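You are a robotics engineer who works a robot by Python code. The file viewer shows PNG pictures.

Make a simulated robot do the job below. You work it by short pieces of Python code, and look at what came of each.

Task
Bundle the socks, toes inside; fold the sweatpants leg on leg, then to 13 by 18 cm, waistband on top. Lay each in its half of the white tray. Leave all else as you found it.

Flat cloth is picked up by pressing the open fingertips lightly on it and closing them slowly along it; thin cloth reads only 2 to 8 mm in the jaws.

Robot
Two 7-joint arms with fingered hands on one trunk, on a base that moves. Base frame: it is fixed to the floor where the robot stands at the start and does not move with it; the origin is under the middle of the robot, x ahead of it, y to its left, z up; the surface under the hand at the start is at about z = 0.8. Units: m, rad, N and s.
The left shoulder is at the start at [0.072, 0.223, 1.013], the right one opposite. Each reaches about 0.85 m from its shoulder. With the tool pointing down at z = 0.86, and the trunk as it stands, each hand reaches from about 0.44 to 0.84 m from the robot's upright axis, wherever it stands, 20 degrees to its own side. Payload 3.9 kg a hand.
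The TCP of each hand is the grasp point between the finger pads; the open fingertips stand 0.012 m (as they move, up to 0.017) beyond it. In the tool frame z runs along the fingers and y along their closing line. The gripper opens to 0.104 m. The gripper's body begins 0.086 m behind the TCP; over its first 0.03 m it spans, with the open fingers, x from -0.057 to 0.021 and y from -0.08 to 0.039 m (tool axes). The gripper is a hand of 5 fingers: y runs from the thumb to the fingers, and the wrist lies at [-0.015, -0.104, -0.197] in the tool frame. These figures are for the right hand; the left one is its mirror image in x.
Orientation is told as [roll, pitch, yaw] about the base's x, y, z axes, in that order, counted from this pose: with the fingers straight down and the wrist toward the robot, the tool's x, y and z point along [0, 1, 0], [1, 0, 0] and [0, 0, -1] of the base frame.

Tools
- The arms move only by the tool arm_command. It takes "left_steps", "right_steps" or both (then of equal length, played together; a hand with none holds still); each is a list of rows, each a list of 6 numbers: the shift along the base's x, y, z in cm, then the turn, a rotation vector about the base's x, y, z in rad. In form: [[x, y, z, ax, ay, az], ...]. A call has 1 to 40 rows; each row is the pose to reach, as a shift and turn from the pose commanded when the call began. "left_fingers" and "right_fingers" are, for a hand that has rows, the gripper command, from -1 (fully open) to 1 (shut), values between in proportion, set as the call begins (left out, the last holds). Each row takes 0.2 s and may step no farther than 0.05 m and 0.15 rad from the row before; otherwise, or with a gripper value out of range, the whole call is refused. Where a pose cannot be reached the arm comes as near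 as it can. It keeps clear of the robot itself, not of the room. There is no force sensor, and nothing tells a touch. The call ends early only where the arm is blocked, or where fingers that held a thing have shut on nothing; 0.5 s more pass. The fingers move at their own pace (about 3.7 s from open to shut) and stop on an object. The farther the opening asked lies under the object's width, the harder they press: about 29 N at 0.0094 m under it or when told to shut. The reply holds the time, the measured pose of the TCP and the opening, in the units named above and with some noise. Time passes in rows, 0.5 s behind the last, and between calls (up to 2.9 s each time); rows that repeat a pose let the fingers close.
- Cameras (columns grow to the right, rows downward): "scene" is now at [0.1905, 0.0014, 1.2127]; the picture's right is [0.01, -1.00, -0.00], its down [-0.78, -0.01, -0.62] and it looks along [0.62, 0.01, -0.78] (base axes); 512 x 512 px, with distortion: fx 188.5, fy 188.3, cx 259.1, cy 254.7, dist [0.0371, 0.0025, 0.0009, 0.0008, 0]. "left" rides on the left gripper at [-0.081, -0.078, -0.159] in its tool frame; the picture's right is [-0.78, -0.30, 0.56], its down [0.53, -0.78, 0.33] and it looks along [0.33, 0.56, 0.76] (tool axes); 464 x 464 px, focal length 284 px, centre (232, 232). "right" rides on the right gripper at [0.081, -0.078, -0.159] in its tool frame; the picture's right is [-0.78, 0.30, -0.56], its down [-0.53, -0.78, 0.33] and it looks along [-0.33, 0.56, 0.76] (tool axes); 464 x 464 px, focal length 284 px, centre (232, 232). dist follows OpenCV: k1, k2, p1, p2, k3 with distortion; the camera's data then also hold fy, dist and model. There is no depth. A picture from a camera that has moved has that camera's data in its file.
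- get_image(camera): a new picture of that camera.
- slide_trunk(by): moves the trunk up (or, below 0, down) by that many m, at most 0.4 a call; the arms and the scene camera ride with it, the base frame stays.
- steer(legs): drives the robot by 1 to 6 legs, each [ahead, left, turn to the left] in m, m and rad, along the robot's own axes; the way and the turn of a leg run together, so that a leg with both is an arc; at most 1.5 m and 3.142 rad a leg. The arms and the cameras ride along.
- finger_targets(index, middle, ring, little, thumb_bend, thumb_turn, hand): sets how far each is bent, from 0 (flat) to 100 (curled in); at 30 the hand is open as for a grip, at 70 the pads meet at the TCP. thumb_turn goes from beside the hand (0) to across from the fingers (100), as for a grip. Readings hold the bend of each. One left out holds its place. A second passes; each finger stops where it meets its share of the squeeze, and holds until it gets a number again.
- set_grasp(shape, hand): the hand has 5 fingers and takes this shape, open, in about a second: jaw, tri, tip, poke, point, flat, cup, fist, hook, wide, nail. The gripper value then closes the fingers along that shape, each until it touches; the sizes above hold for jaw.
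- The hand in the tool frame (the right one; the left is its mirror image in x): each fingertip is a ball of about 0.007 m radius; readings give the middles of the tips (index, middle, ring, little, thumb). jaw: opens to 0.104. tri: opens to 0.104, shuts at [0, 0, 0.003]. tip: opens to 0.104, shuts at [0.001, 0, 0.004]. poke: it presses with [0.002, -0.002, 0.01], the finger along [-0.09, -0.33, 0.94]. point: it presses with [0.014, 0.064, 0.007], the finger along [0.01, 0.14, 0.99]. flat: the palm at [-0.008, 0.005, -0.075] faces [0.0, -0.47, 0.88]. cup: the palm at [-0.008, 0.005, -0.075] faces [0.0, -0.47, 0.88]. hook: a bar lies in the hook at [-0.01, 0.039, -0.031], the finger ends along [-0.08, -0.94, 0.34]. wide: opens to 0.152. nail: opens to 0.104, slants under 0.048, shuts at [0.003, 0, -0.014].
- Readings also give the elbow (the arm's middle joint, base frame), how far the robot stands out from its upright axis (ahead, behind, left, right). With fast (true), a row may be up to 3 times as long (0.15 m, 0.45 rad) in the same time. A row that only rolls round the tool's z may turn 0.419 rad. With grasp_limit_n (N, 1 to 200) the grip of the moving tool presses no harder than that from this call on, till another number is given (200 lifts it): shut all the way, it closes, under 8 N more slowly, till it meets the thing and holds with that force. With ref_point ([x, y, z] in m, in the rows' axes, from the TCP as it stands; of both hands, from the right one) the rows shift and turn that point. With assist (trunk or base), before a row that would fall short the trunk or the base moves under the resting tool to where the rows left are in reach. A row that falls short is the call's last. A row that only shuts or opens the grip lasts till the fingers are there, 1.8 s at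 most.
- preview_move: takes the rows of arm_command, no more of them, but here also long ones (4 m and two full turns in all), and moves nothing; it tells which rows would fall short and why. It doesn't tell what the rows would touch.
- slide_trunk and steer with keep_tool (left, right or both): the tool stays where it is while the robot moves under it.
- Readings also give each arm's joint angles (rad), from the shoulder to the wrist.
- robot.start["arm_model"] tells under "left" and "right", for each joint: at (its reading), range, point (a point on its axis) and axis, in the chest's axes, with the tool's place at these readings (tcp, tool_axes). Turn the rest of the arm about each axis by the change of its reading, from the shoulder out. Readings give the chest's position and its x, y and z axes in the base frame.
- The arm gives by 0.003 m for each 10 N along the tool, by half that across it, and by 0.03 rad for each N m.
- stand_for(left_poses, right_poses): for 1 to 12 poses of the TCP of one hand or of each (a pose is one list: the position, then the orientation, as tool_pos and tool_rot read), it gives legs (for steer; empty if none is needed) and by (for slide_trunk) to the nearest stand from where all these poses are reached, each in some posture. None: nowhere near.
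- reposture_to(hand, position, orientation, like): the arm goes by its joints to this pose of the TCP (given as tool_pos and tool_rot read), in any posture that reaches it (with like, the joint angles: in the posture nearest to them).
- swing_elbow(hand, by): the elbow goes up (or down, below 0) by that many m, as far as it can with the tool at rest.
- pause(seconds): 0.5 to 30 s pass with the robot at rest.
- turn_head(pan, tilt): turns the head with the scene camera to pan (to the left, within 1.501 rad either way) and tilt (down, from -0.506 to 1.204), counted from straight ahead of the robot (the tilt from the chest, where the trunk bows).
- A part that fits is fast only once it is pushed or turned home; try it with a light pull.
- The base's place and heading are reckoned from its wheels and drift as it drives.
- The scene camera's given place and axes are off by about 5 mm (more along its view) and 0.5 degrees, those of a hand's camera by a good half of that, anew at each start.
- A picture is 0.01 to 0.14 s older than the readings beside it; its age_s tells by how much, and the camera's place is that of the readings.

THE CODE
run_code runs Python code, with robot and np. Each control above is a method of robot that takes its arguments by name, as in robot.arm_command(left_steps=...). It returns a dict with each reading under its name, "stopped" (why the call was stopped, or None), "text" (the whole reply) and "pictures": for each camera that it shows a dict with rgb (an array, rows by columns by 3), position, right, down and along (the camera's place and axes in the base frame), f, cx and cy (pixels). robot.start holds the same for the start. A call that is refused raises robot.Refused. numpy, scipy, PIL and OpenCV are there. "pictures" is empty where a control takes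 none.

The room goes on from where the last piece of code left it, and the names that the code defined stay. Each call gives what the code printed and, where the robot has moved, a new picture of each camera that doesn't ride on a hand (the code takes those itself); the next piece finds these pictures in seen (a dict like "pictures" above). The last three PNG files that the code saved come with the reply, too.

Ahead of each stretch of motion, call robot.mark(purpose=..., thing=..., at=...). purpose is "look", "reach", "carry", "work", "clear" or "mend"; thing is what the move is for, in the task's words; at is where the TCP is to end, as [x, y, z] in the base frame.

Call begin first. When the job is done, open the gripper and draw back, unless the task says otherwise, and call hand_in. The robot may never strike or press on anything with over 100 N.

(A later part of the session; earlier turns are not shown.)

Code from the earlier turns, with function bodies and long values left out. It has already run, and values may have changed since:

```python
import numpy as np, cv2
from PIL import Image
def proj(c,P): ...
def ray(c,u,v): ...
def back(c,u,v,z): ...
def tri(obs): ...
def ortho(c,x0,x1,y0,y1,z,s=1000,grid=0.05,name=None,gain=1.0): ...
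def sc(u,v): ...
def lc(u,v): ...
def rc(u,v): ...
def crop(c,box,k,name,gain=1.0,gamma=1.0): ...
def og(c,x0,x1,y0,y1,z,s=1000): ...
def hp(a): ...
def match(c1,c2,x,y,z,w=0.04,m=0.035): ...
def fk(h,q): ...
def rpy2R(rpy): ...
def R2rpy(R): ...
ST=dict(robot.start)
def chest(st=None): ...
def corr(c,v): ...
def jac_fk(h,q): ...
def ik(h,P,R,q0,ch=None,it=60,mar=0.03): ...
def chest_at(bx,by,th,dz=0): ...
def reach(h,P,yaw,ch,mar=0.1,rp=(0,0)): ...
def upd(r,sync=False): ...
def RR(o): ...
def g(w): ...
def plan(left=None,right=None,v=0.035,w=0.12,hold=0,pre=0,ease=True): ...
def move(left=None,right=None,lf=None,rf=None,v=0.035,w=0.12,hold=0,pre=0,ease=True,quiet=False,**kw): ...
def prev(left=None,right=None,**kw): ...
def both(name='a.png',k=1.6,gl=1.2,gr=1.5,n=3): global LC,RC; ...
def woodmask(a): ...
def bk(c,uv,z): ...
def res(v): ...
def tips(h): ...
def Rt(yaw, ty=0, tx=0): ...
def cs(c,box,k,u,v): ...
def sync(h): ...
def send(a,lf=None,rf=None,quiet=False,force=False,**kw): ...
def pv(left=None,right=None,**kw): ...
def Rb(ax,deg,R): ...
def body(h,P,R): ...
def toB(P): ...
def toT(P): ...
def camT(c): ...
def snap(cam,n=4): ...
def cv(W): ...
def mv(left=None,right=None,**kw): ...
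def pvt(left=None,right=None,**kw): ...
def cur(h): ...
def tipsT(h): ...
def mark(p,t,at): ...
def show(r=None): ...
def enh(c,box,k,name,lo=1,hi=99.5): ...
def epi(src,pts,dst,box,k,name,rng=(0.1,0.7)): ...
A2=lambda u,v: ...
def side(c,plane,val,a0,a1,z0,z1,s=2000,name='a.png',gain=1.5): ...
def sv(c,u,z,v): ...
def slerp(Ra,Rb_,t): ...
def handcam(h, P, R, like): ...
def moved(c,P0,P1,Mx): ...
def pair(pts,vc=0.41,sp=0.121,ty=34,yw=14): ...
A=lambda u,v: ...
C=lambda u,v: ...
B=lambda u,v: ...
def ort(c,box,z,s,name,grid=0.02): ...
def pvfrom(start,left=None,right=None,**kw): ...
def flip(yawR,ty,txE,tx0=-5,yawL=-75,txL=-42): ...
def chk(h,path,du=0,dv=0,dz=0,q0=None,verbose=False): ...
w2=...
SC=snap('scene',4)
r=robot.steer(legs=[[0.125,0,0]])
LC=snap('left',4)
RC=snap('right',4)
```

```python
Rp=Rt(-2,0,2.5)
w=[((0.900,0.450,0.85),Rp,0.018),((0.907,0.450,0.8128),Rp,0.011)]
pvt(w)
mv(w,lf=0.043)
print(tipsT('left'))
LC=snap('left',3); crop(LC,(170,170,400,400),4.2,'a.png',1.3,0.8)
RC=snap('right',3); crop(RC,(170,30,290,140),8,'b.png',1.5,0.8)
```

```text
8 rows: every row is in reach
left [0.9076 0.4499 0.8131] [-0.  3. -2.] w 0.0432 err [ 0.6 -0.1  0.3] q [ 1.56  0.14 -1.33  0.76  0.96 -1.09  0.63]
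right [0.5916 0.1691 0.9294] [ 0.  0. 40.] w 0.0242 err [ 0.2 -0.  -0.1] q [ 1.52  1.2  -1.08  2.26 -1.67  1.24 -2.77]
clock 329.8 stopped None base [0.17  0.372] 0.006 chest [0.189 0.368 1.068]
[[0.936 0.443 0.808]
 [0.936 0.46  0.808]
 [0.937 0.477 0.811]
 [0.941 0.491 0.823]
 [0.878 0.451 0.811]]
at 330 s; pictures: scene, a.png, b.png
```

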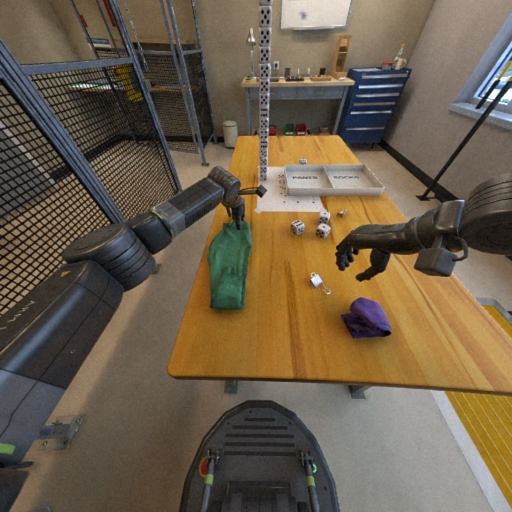

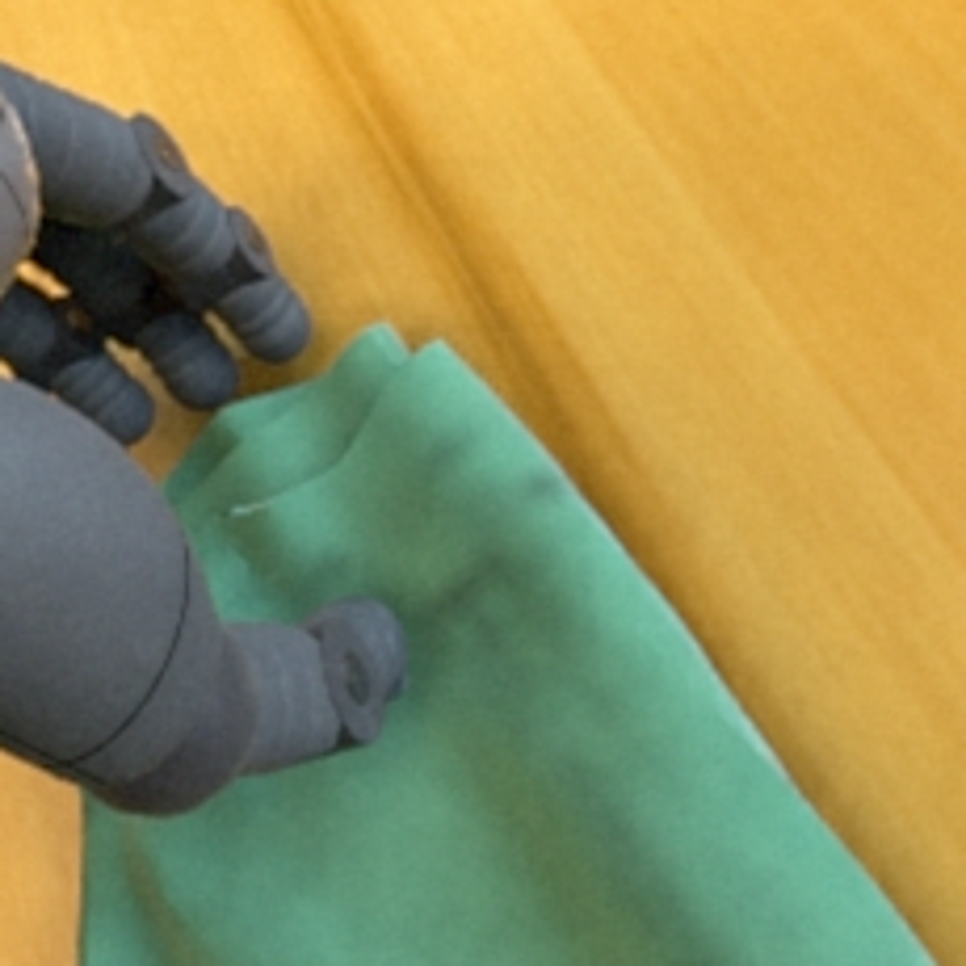

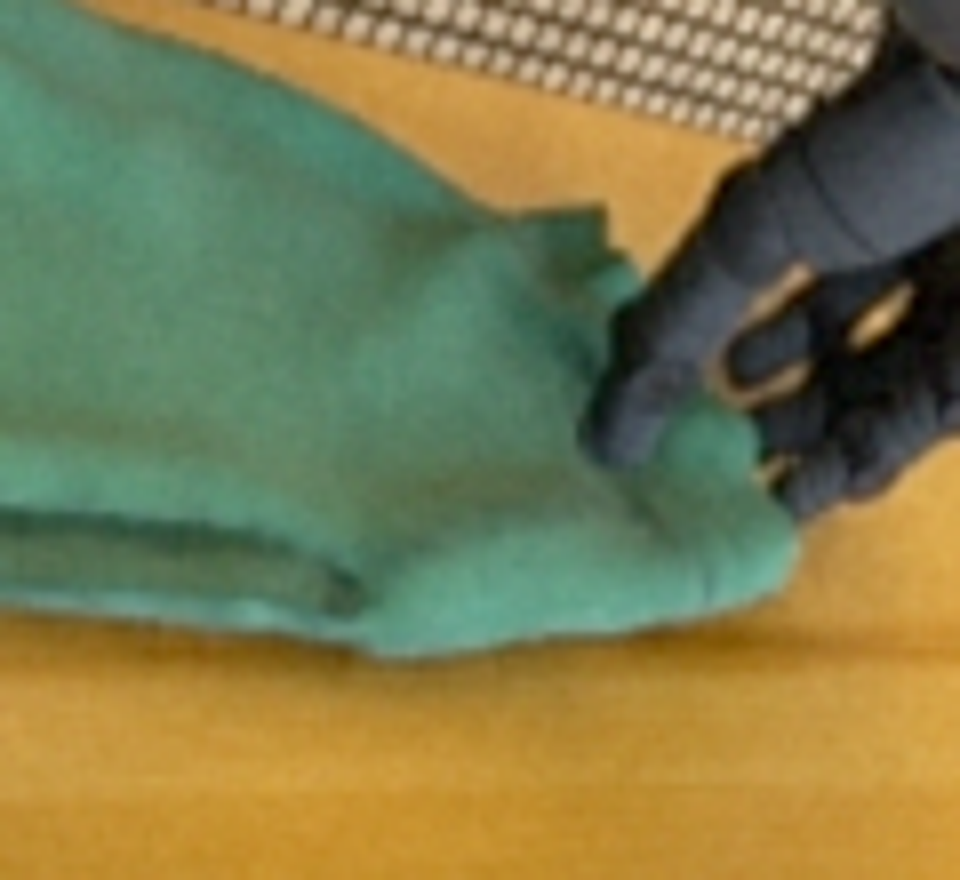

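```python
mv([((0.906,0.450,0.8115),Rp,0.002),((0.889,0.450,0.8118),Rp,0.0025)],lf=0.0,ease=False)
print(tipsT('left'))
LC0=snap('left',3); RC0=snap('right',3)
mark('work','sweatpants waist, fold over',(0.585,0.45,0.855))
mv([((0.886,0.450,0.83),Rt(-2,0,1)),((0.875,0.450,0.855),Rt(-2,0,-2))],v=0.014)
LC=snap('left',3); crop(LC,(170,170,400,400),4.2,'a.png',1.3,0.8)
RC=snap('right',3); crop(RC,(150,10,290,140),7,'b.png',1.5,0.8)
crop(LC0,(170,170,400,400),4.2,'c.png',1.3,0.8)
```

```text
left [0.8904 0.4494 0.8151] [-0.  2. -2.] w 0.0 err [ 1.4 -0.6  3.3] q [ 1.54  0.21 -1.33  0.92  0.93 -1.14  0.71]
right [0.5916 0.1688 0.9293] [ 0.  0. 40.] w 0.0242 err [ 0.2 -0.3 -0.2] q [ 1.52  1.2  -1.08  2.26 -1.67  1.24 -2.77]
clock 332.0 stopped None base [0.17  0.372] 0.006 chest [0.189 0.368 1.068]
[[0.896 0.442 0.811]
 [0.895 0.461 0.809]
 [0.891 0.477 0.814]
 [0.894 0.493 0.827]
 [0.878 0.449 0.812]]
left [0.8747 0.4501 0.8546] [ 0. -2. -2.] w 0.0 err [-0.3  0.1 -0.4] q [ 1.59  0.31 -1.36  1.15  0.89 -1.19  0.85]
right [0.5918 0.169  0.9294] [ 0.  0. 40.] w 0.0242 err [ 0.3 -0.1 -0.1] q [ 1.52  1.21 -1.08  2.26 -1.67  1.24 -2.77]
clock 333.9 stopped None base [0.17  0.372] 0.006 chest [0.189 0.368 1.068]
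at 334 s; pictures: scene, a.png, b.png, c.png
```

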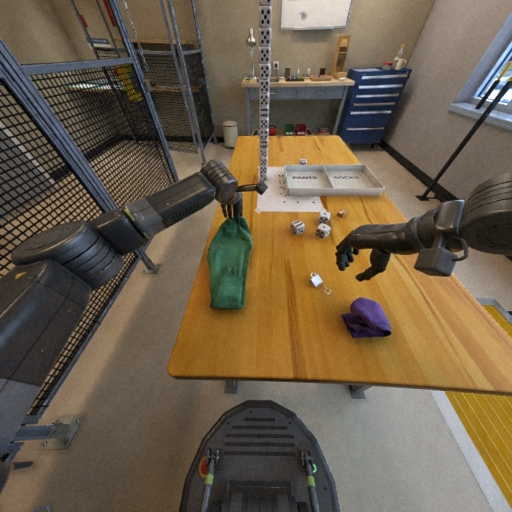

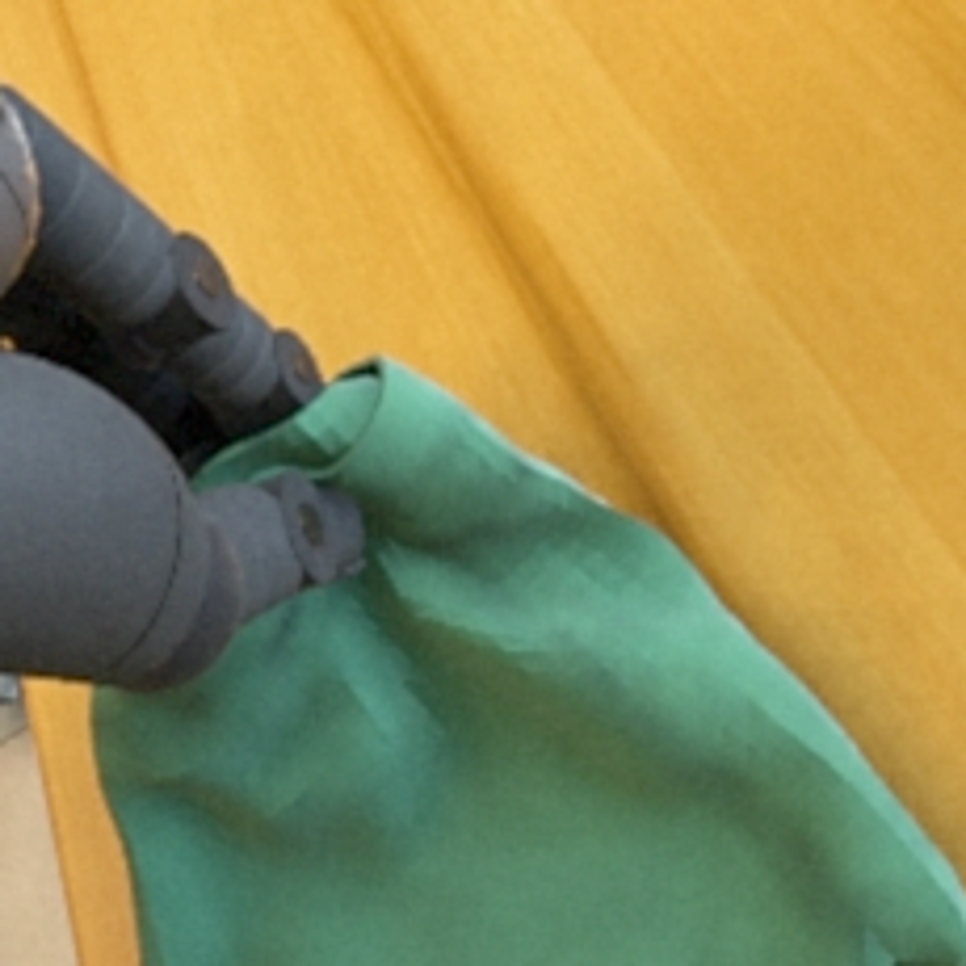

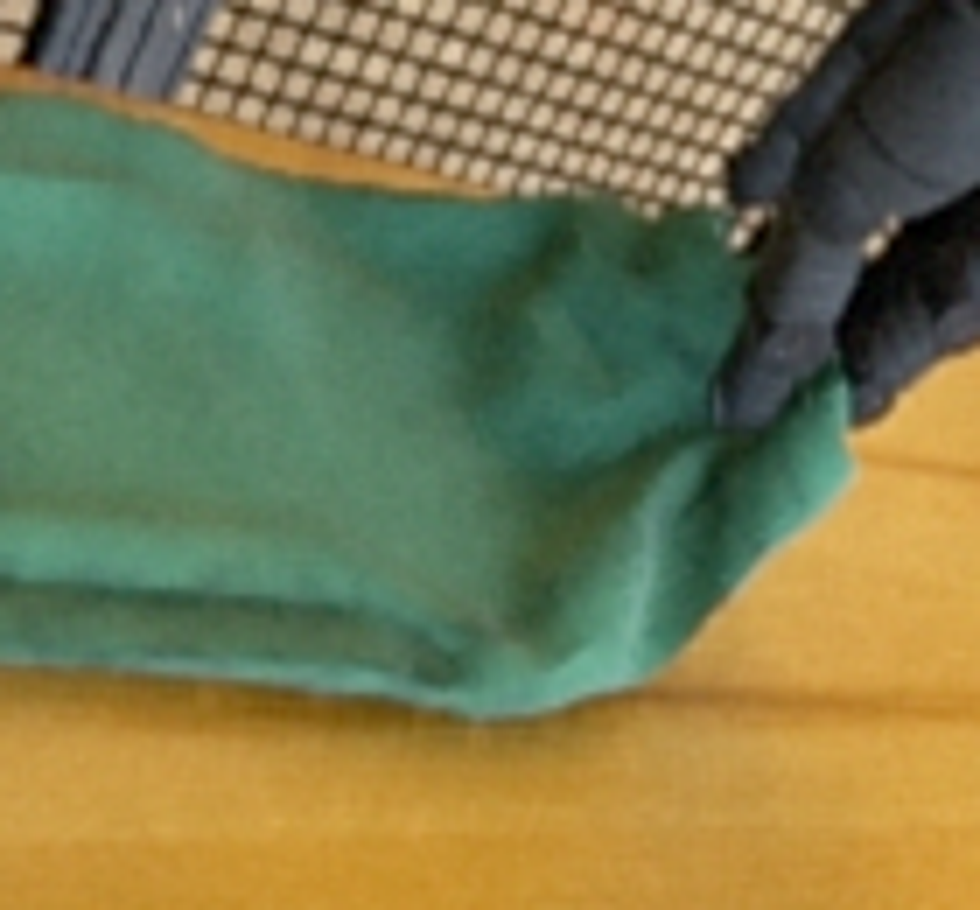

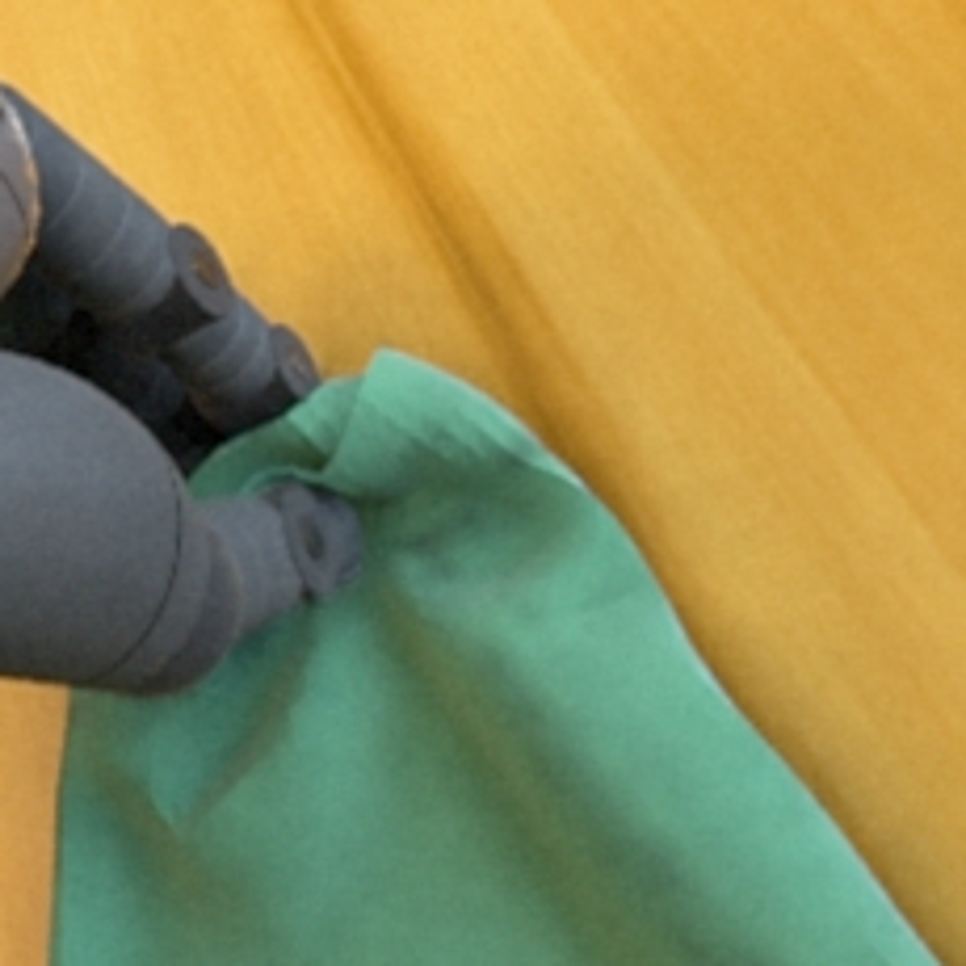

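```python
mv([((0.858,0.450,0.885),Rt(-2,0,-7)),((0.835,0.450,0.905),Rt(-2,0,-14))],v=0.02,quiet=True)
r=robot.steer(legs=[[-0.125,0,0]]); upd(r,True); show()
both('a.png'); SC=snap('scene',4); crop(RC,(80,0,330,140),4.5,'b.png',1.5,0.8)
crop(SC,(190,170,290,290),8,'c.png',1.3,0.8)
```

```text
left [0.7106 0.4482 0.9046] [ -0. -14.  -2.] w 0.0 err [0. 0. 0.] q [ 1.6   0.47 -1.37  1.56  0.68 -1.26  1.11]
right [0.4665 0.1674 0.929 ] [ 0.  0. 40.] w 0.0242 err [0. 0. 0.] q [ 1.52  1.2  -1.09  2.26 -1.67  1.24 -2.77]
clock 337.2 stopped None base [0.048 0.368] 0.002 chest [0.064 0.368 1.068]
at 337 s; pictures: scene, a.png, b.png, c.png
```

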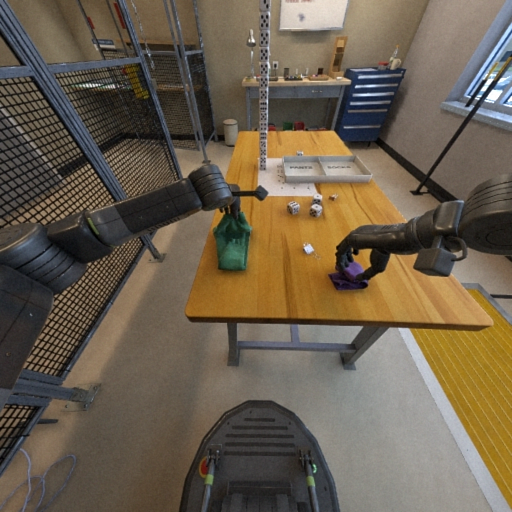

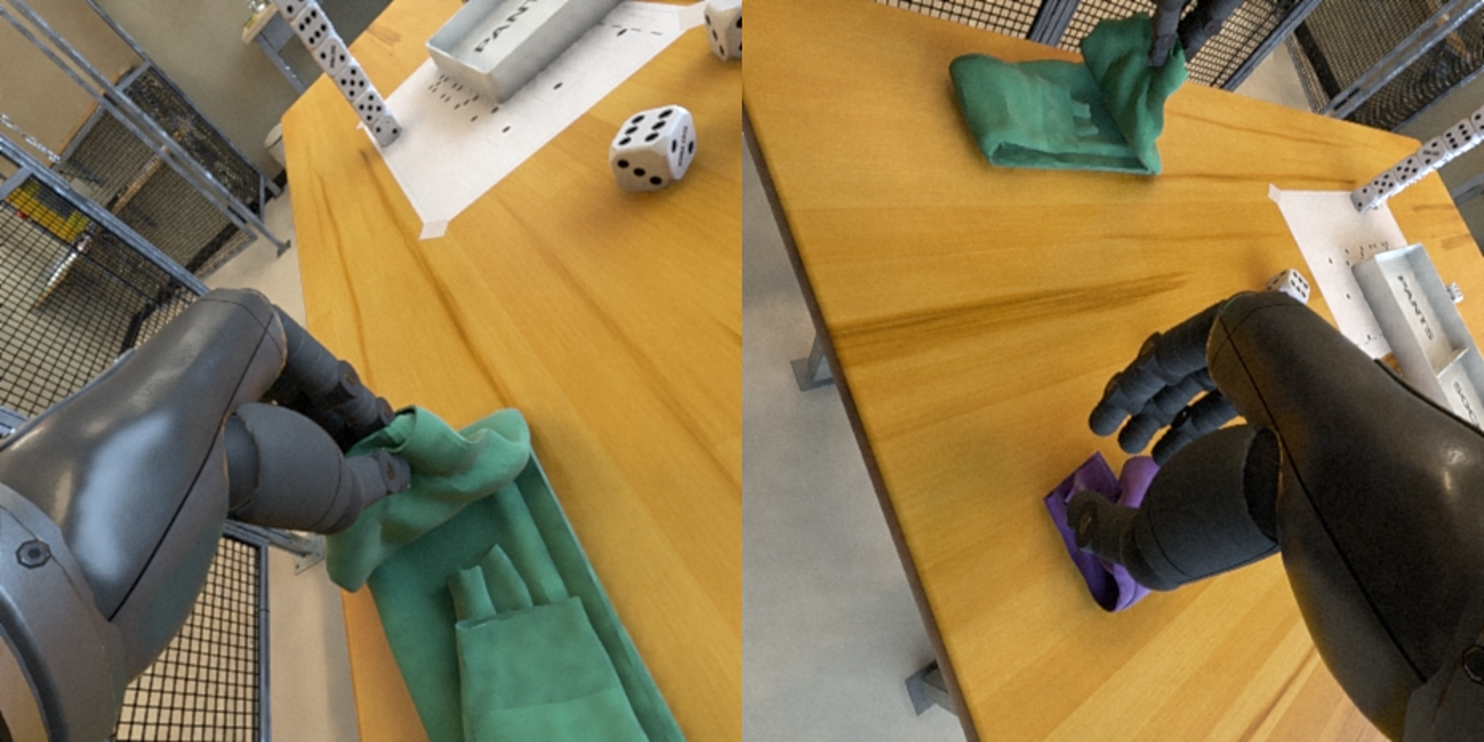

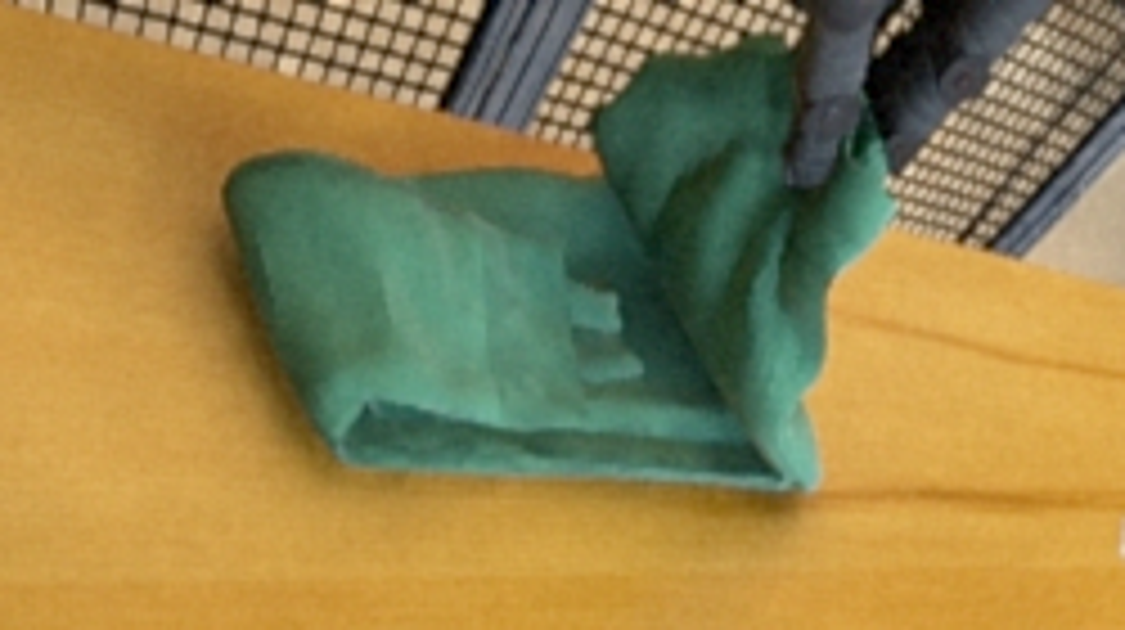

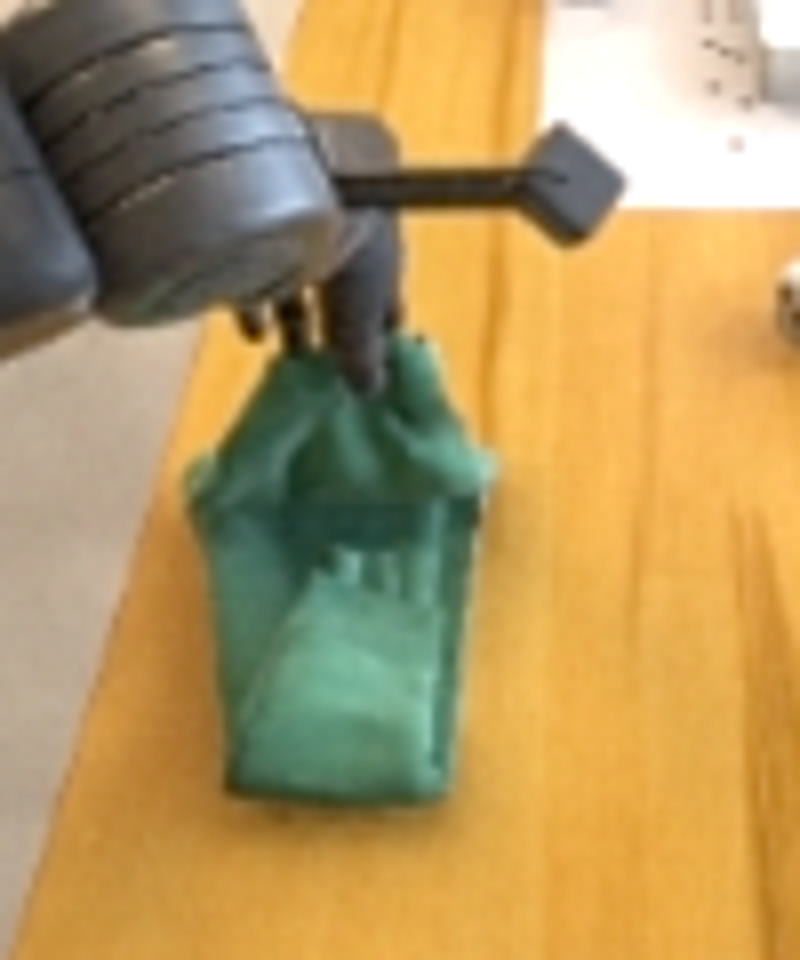

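```python
w=[((0.668,0.449,0.906),Rt(-2,0,-25)),((0.628,0.45,0.882),Rt(-2,0,-35)),((0.604,0.45,0.858),Rt(-2,0,-42))]
mv(w,v=0.02)
both('a.png'); SC=snap('scene',4); crop(RC,(80,0,330,140),4.5,'b.png',1.5,0.8)
a=ort(RC,(0.52,0.80,0.38,0.58),0.805,2500,None,grid=0.02); b=ort(LC,(0.52,0.80,0.38,0.58),0.805,2500,None,grid=0.02)
Image.fromarray(np.hstack([np.array(a),np.array(b)])).save('c.png')
```

```text
left [0.6038 0.4498 0.8592] [  0. -42.  -2.] w 0.0 err [-0.2 -0.2  1.2] q [ 1.32  0.64 -1.58  2.13 -0.22 -1.45  1.59]
right [0.466  0.1677 0.9296] [-0.  0. 40.] w 0.0242 err [-0.5  0.3  0.6] q [ 1.51  1.2  -1.09  2.26 -1.67  1.24 -2.77]
clock 339.1 stopped None base [0.048 0.368] 0.002 chest [0.063 0.368 1.069]
at 340 s; pictures: scene, a.png, b.png, c.png
```

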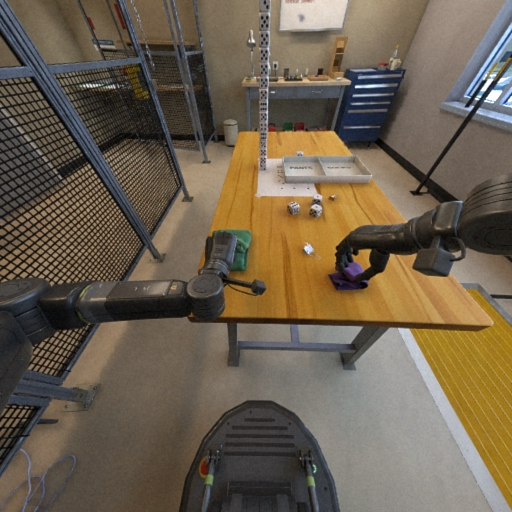

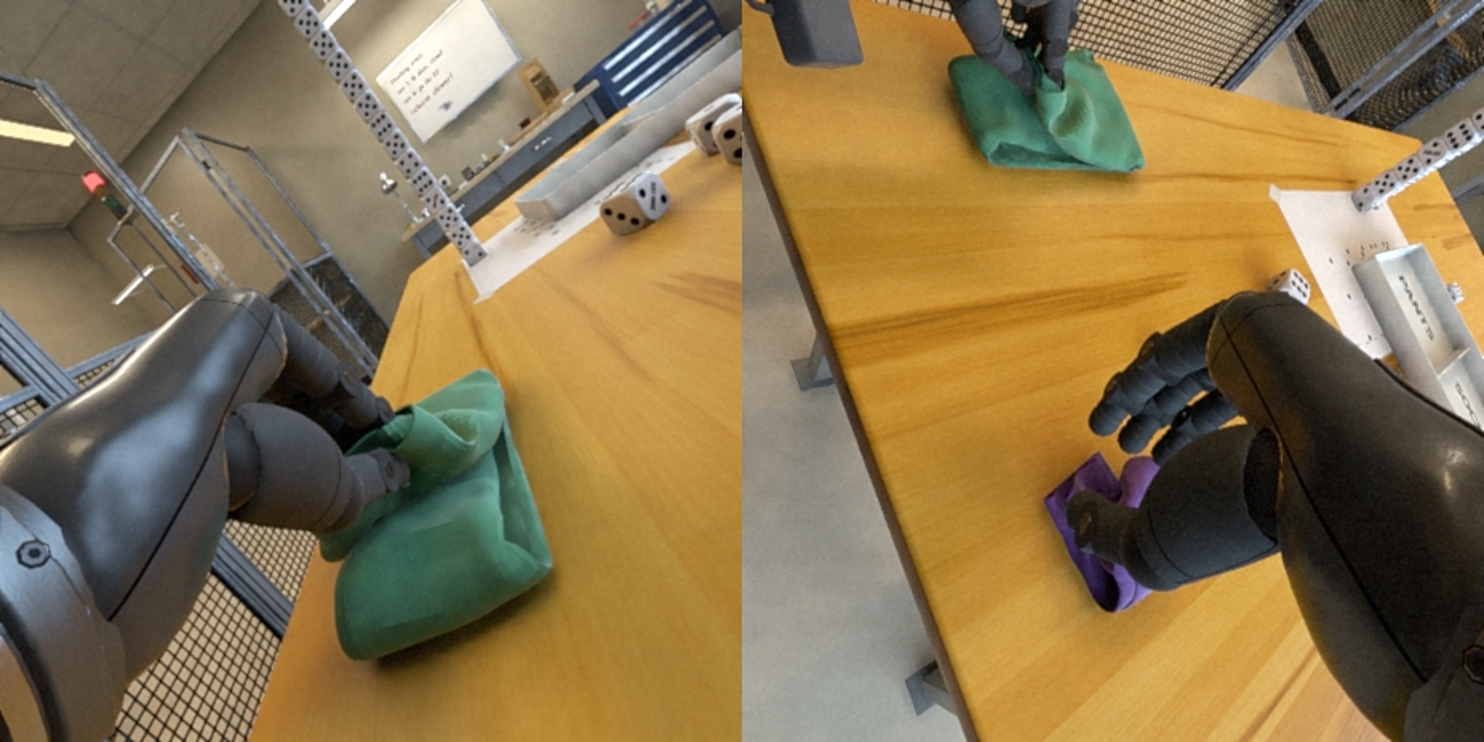

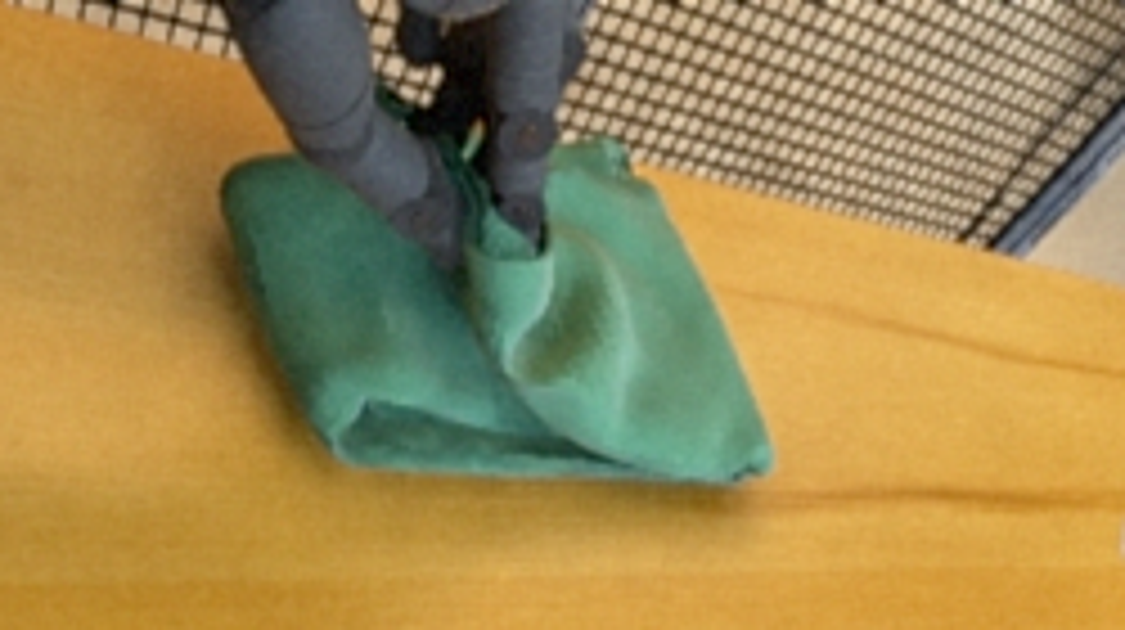

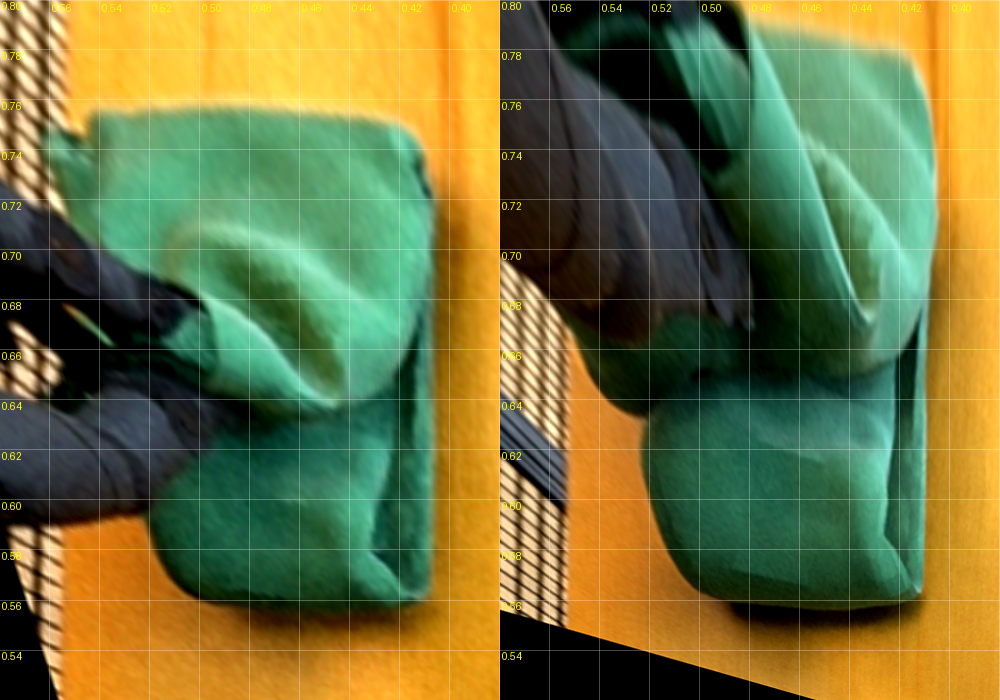

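```python
w1=[((0.591,0.451,0.853),Rt(-2,0,-44))]
w2=[((0.584,0.451,0.856),Rt(-2,0,-34),0.003),((0.562,0.451,0.853),Rt(-2,0,-20),0.009),((0.538,0.451,0.854),Rt(-2,0,-15),0.012)]
if pvt(w1+w2):
    mv(w1,v=0.008,ease=False,quiet=True)
    mark('clear','sweatpants',(0.538,0.451,0.854))
    mv(w2,lf=0.03,v=0.02)
    both('a.png'); SC=snap('scene',4); crop(RC,(80,0,330,140),4.5,'b.png',1.5,0.8)
    crop(LC,(150,170,420,420),4,'c.png',1.4,0.8)
```

```text
9 rows: every row is in reach
left [0.5377 0.4509 0.8542] [  0. -15.  -2.] w 0.0293 err [-0.3 -0.1  0.2] q [ 1.41  0.64 -1.4   2.24  0.45 -1.62  1.43]
right [0.466  0.1676 0.9292] [ 0.  0. 40.] w 0.0242 err [-0.5  0.2  0.2] q [ 1.52  1.2  -1.09  2.26 -1.67  1.24 -2.77]
clock 343.3 stopped None base [0.048 0.368] 0.002 chest [0.063 0.368 1.068]
at 343 s; pictures: scene, a.png, b.png, c.png
```

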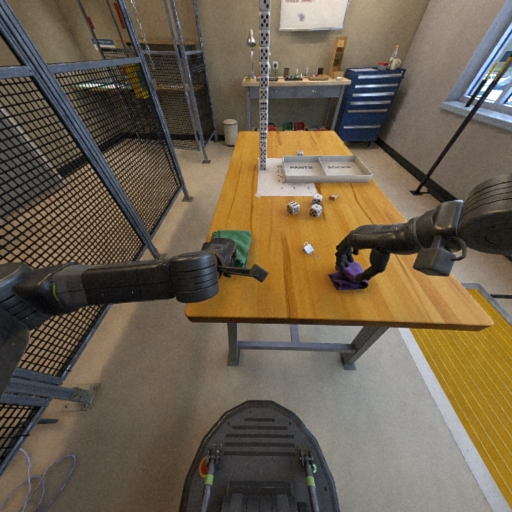

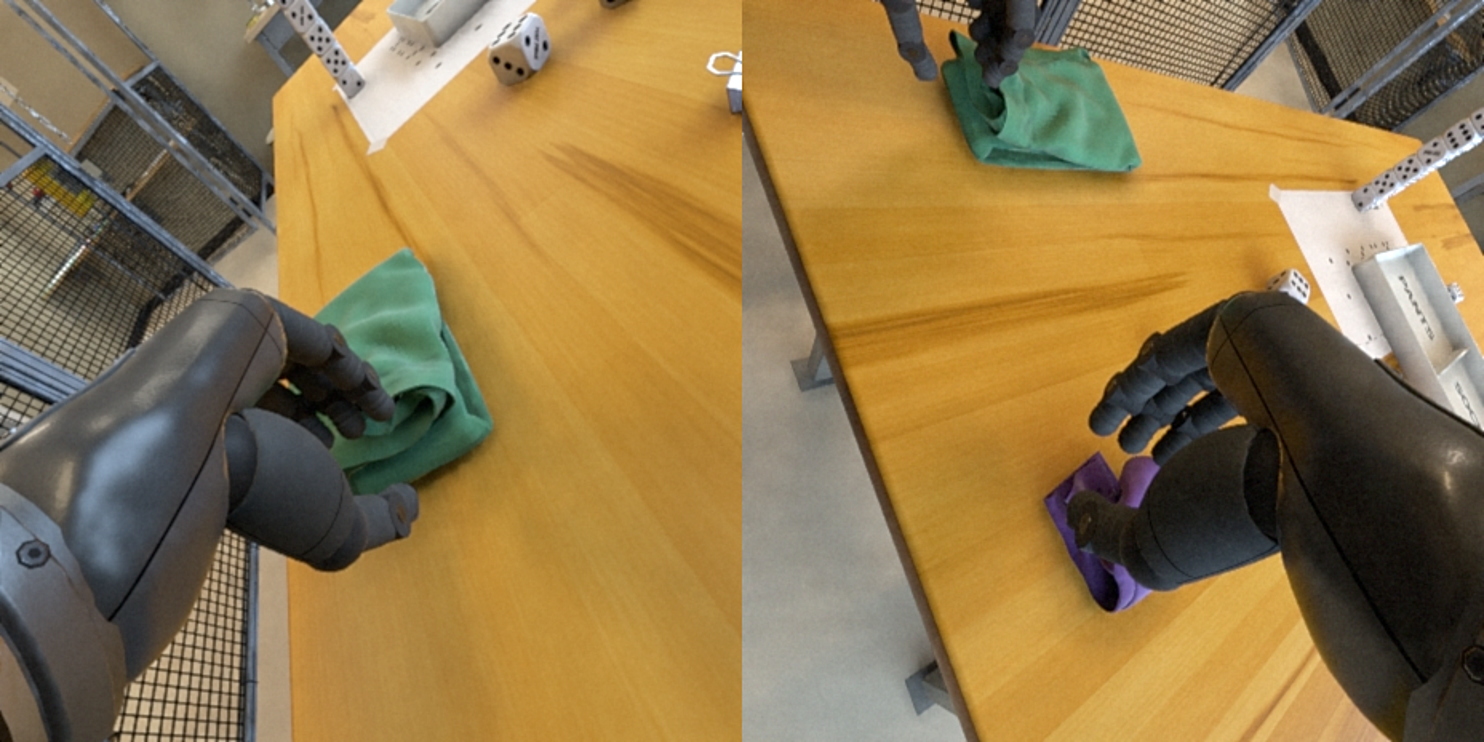

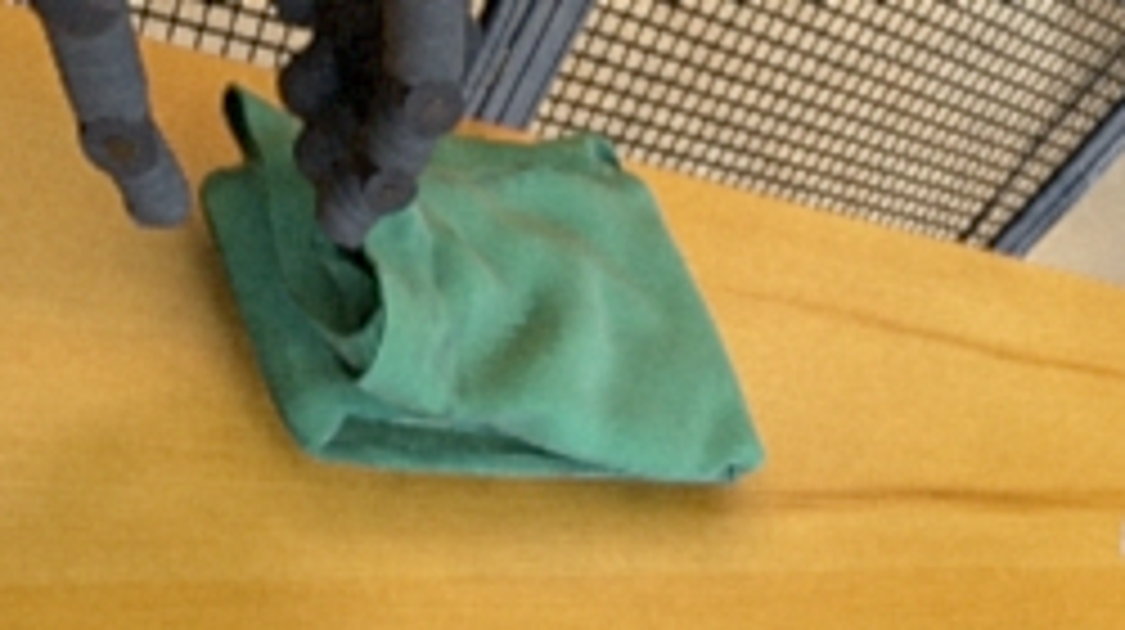

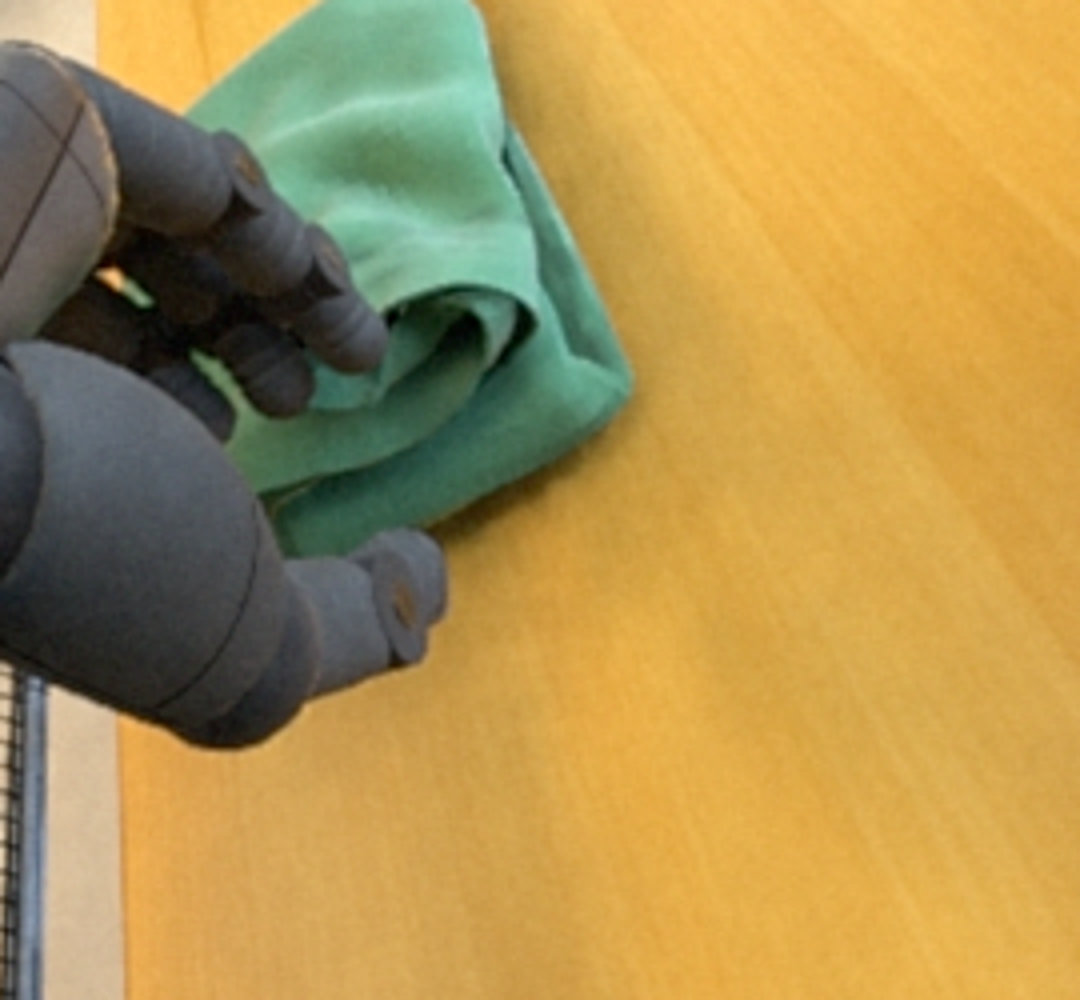

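```python
LC=snap('left',8); RC=snap('right',8); SC=snap('scene',8)
enh(LC,(190,140,320,320),5.5,'a.png'); enh(RC,(115,10,260,120),8,'b.png')
a=ort(RC,(0.52,0.80,0.38,0.58),0.81,2500,None,grid=0.02); b=ort(LC,(0.52,0.80,0.38,0.58),0.81,2500,None,grid=0.02); c=ort(SC,(0.52,0.80,0.38,0.58),0.81,2500,None,grid=0.02)
Image.fromarray(np.hstack([np.array(a),np.array(b),np.array(c)])).save('c.png')
print(tipsT('left'))
```

```text
[[0.56  0.444 0.856]
 [0.56  0.461 0.856]
 [0.561 0.477 0.86 ]
 [0.561 0.492 0.872]
 [0.517 0.452 0.846]]
at 343 s; pictures: a.png, b.png, c.png
```

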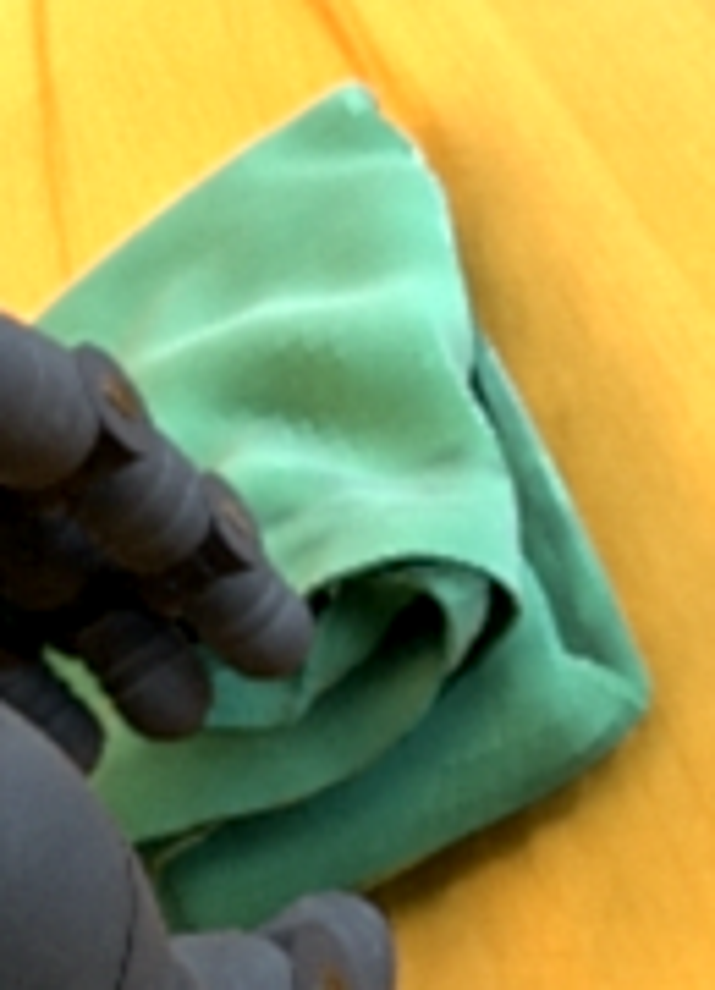

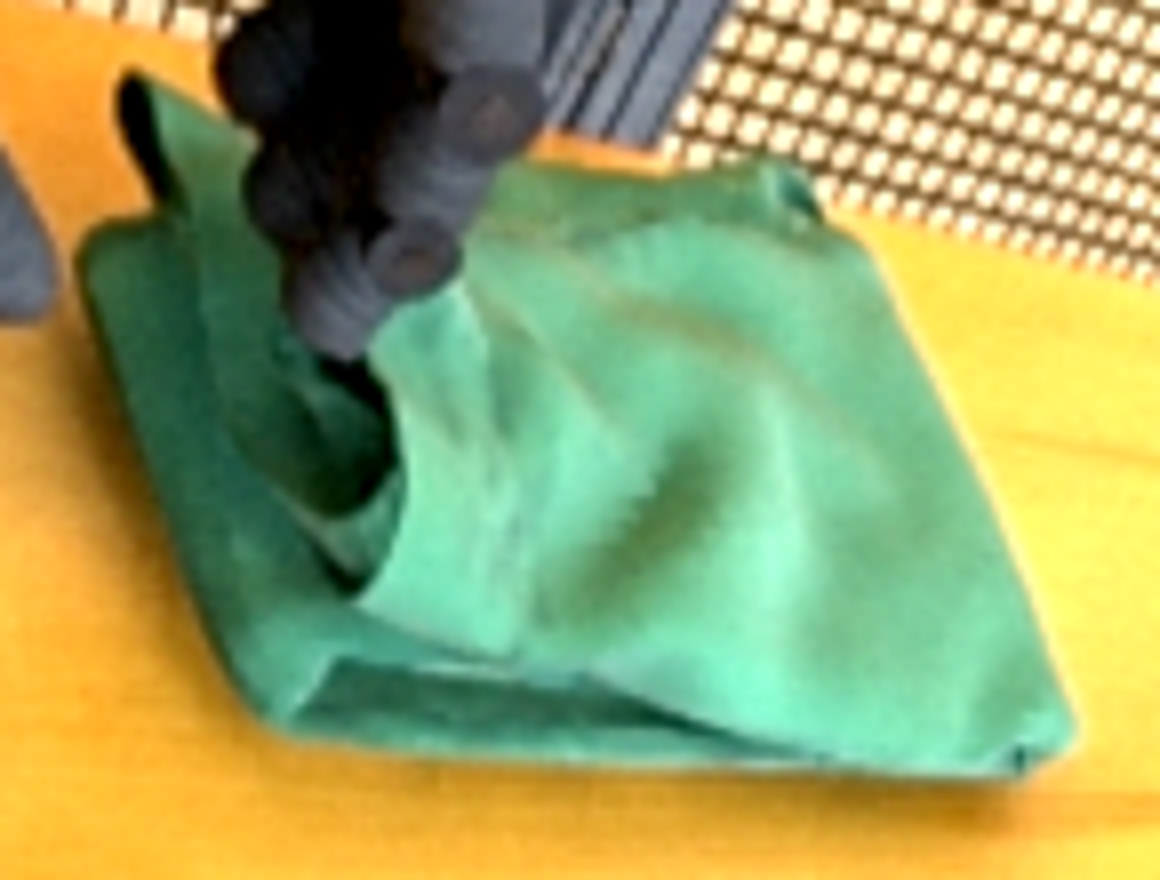

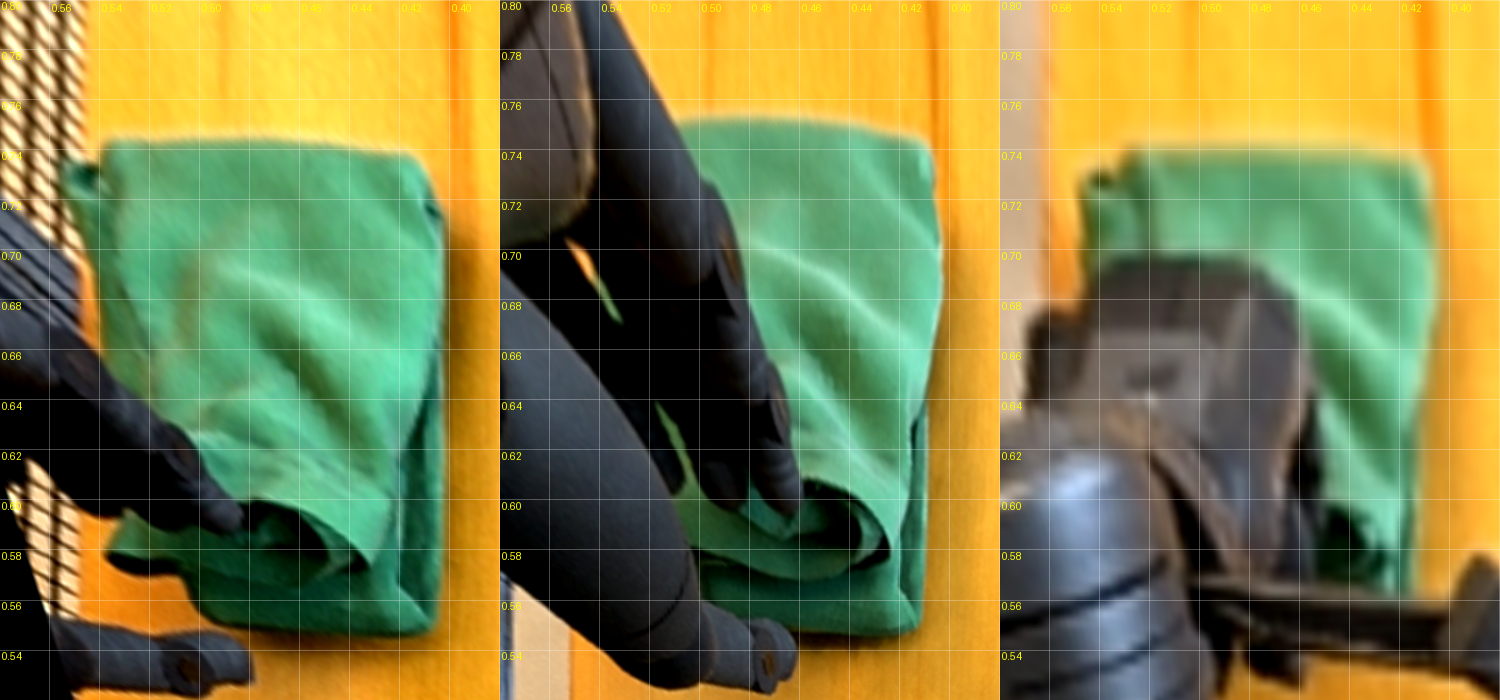

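```python
b1=(190,140);b2=(115,10)
for n,a,b in [('near right corner',(645,700),(275,722)),('far right corner',(358,85),(1072,735)),('band right',(518,603),(358,600)),('band top',(415,556),(405,490)),('inner loop',(447,662),(335,518)),('fold top right',(560,655),(335,660)),('low edge',(280,803),(225,430))]:
    P,e=tri([cs(LC,b1,5.5,*a),cs(RC,b2,8,*b)]); print(n,np.round(P,4),e)
crop(RC,(150,250,290,410),6,'a.png',2.0,0.7)
crop(SC,(315,245,390,305),12,'b.png',1.5,0.7)
```

```text
near right corner [0.5558 0.4146 0.8022] [array([0.1, 0.1]), array([ 0.1, -0.1])]
far right corner [0.723  0.4062 0.8186] [array([0.1, 0. ]), array([ 0.1, -0. ])]
band right [0.5645 0.4198 0.8244] [array([0.5, 0.5]), array([ 0.4, -0.2])]
band top [0.5688 0.4264 0.8399] [array([0.1, 0.1]), array([ 0.1, -0.1])]
inner loop [0.5646 0.4335 0.8246] [array([-1. , -1.1]), array([-0.8,  0.5])]
fold top right [0.567  0.4218 0.8083] [array([-0.2, -0.2]), array([-0.1,  0.1])]
low edge [0.5758 0.4773 0.7998] [array([2.3, 2.4]), array([ 1.8, -1.4])]
at 343 s; pictures: a.png, b.png
```

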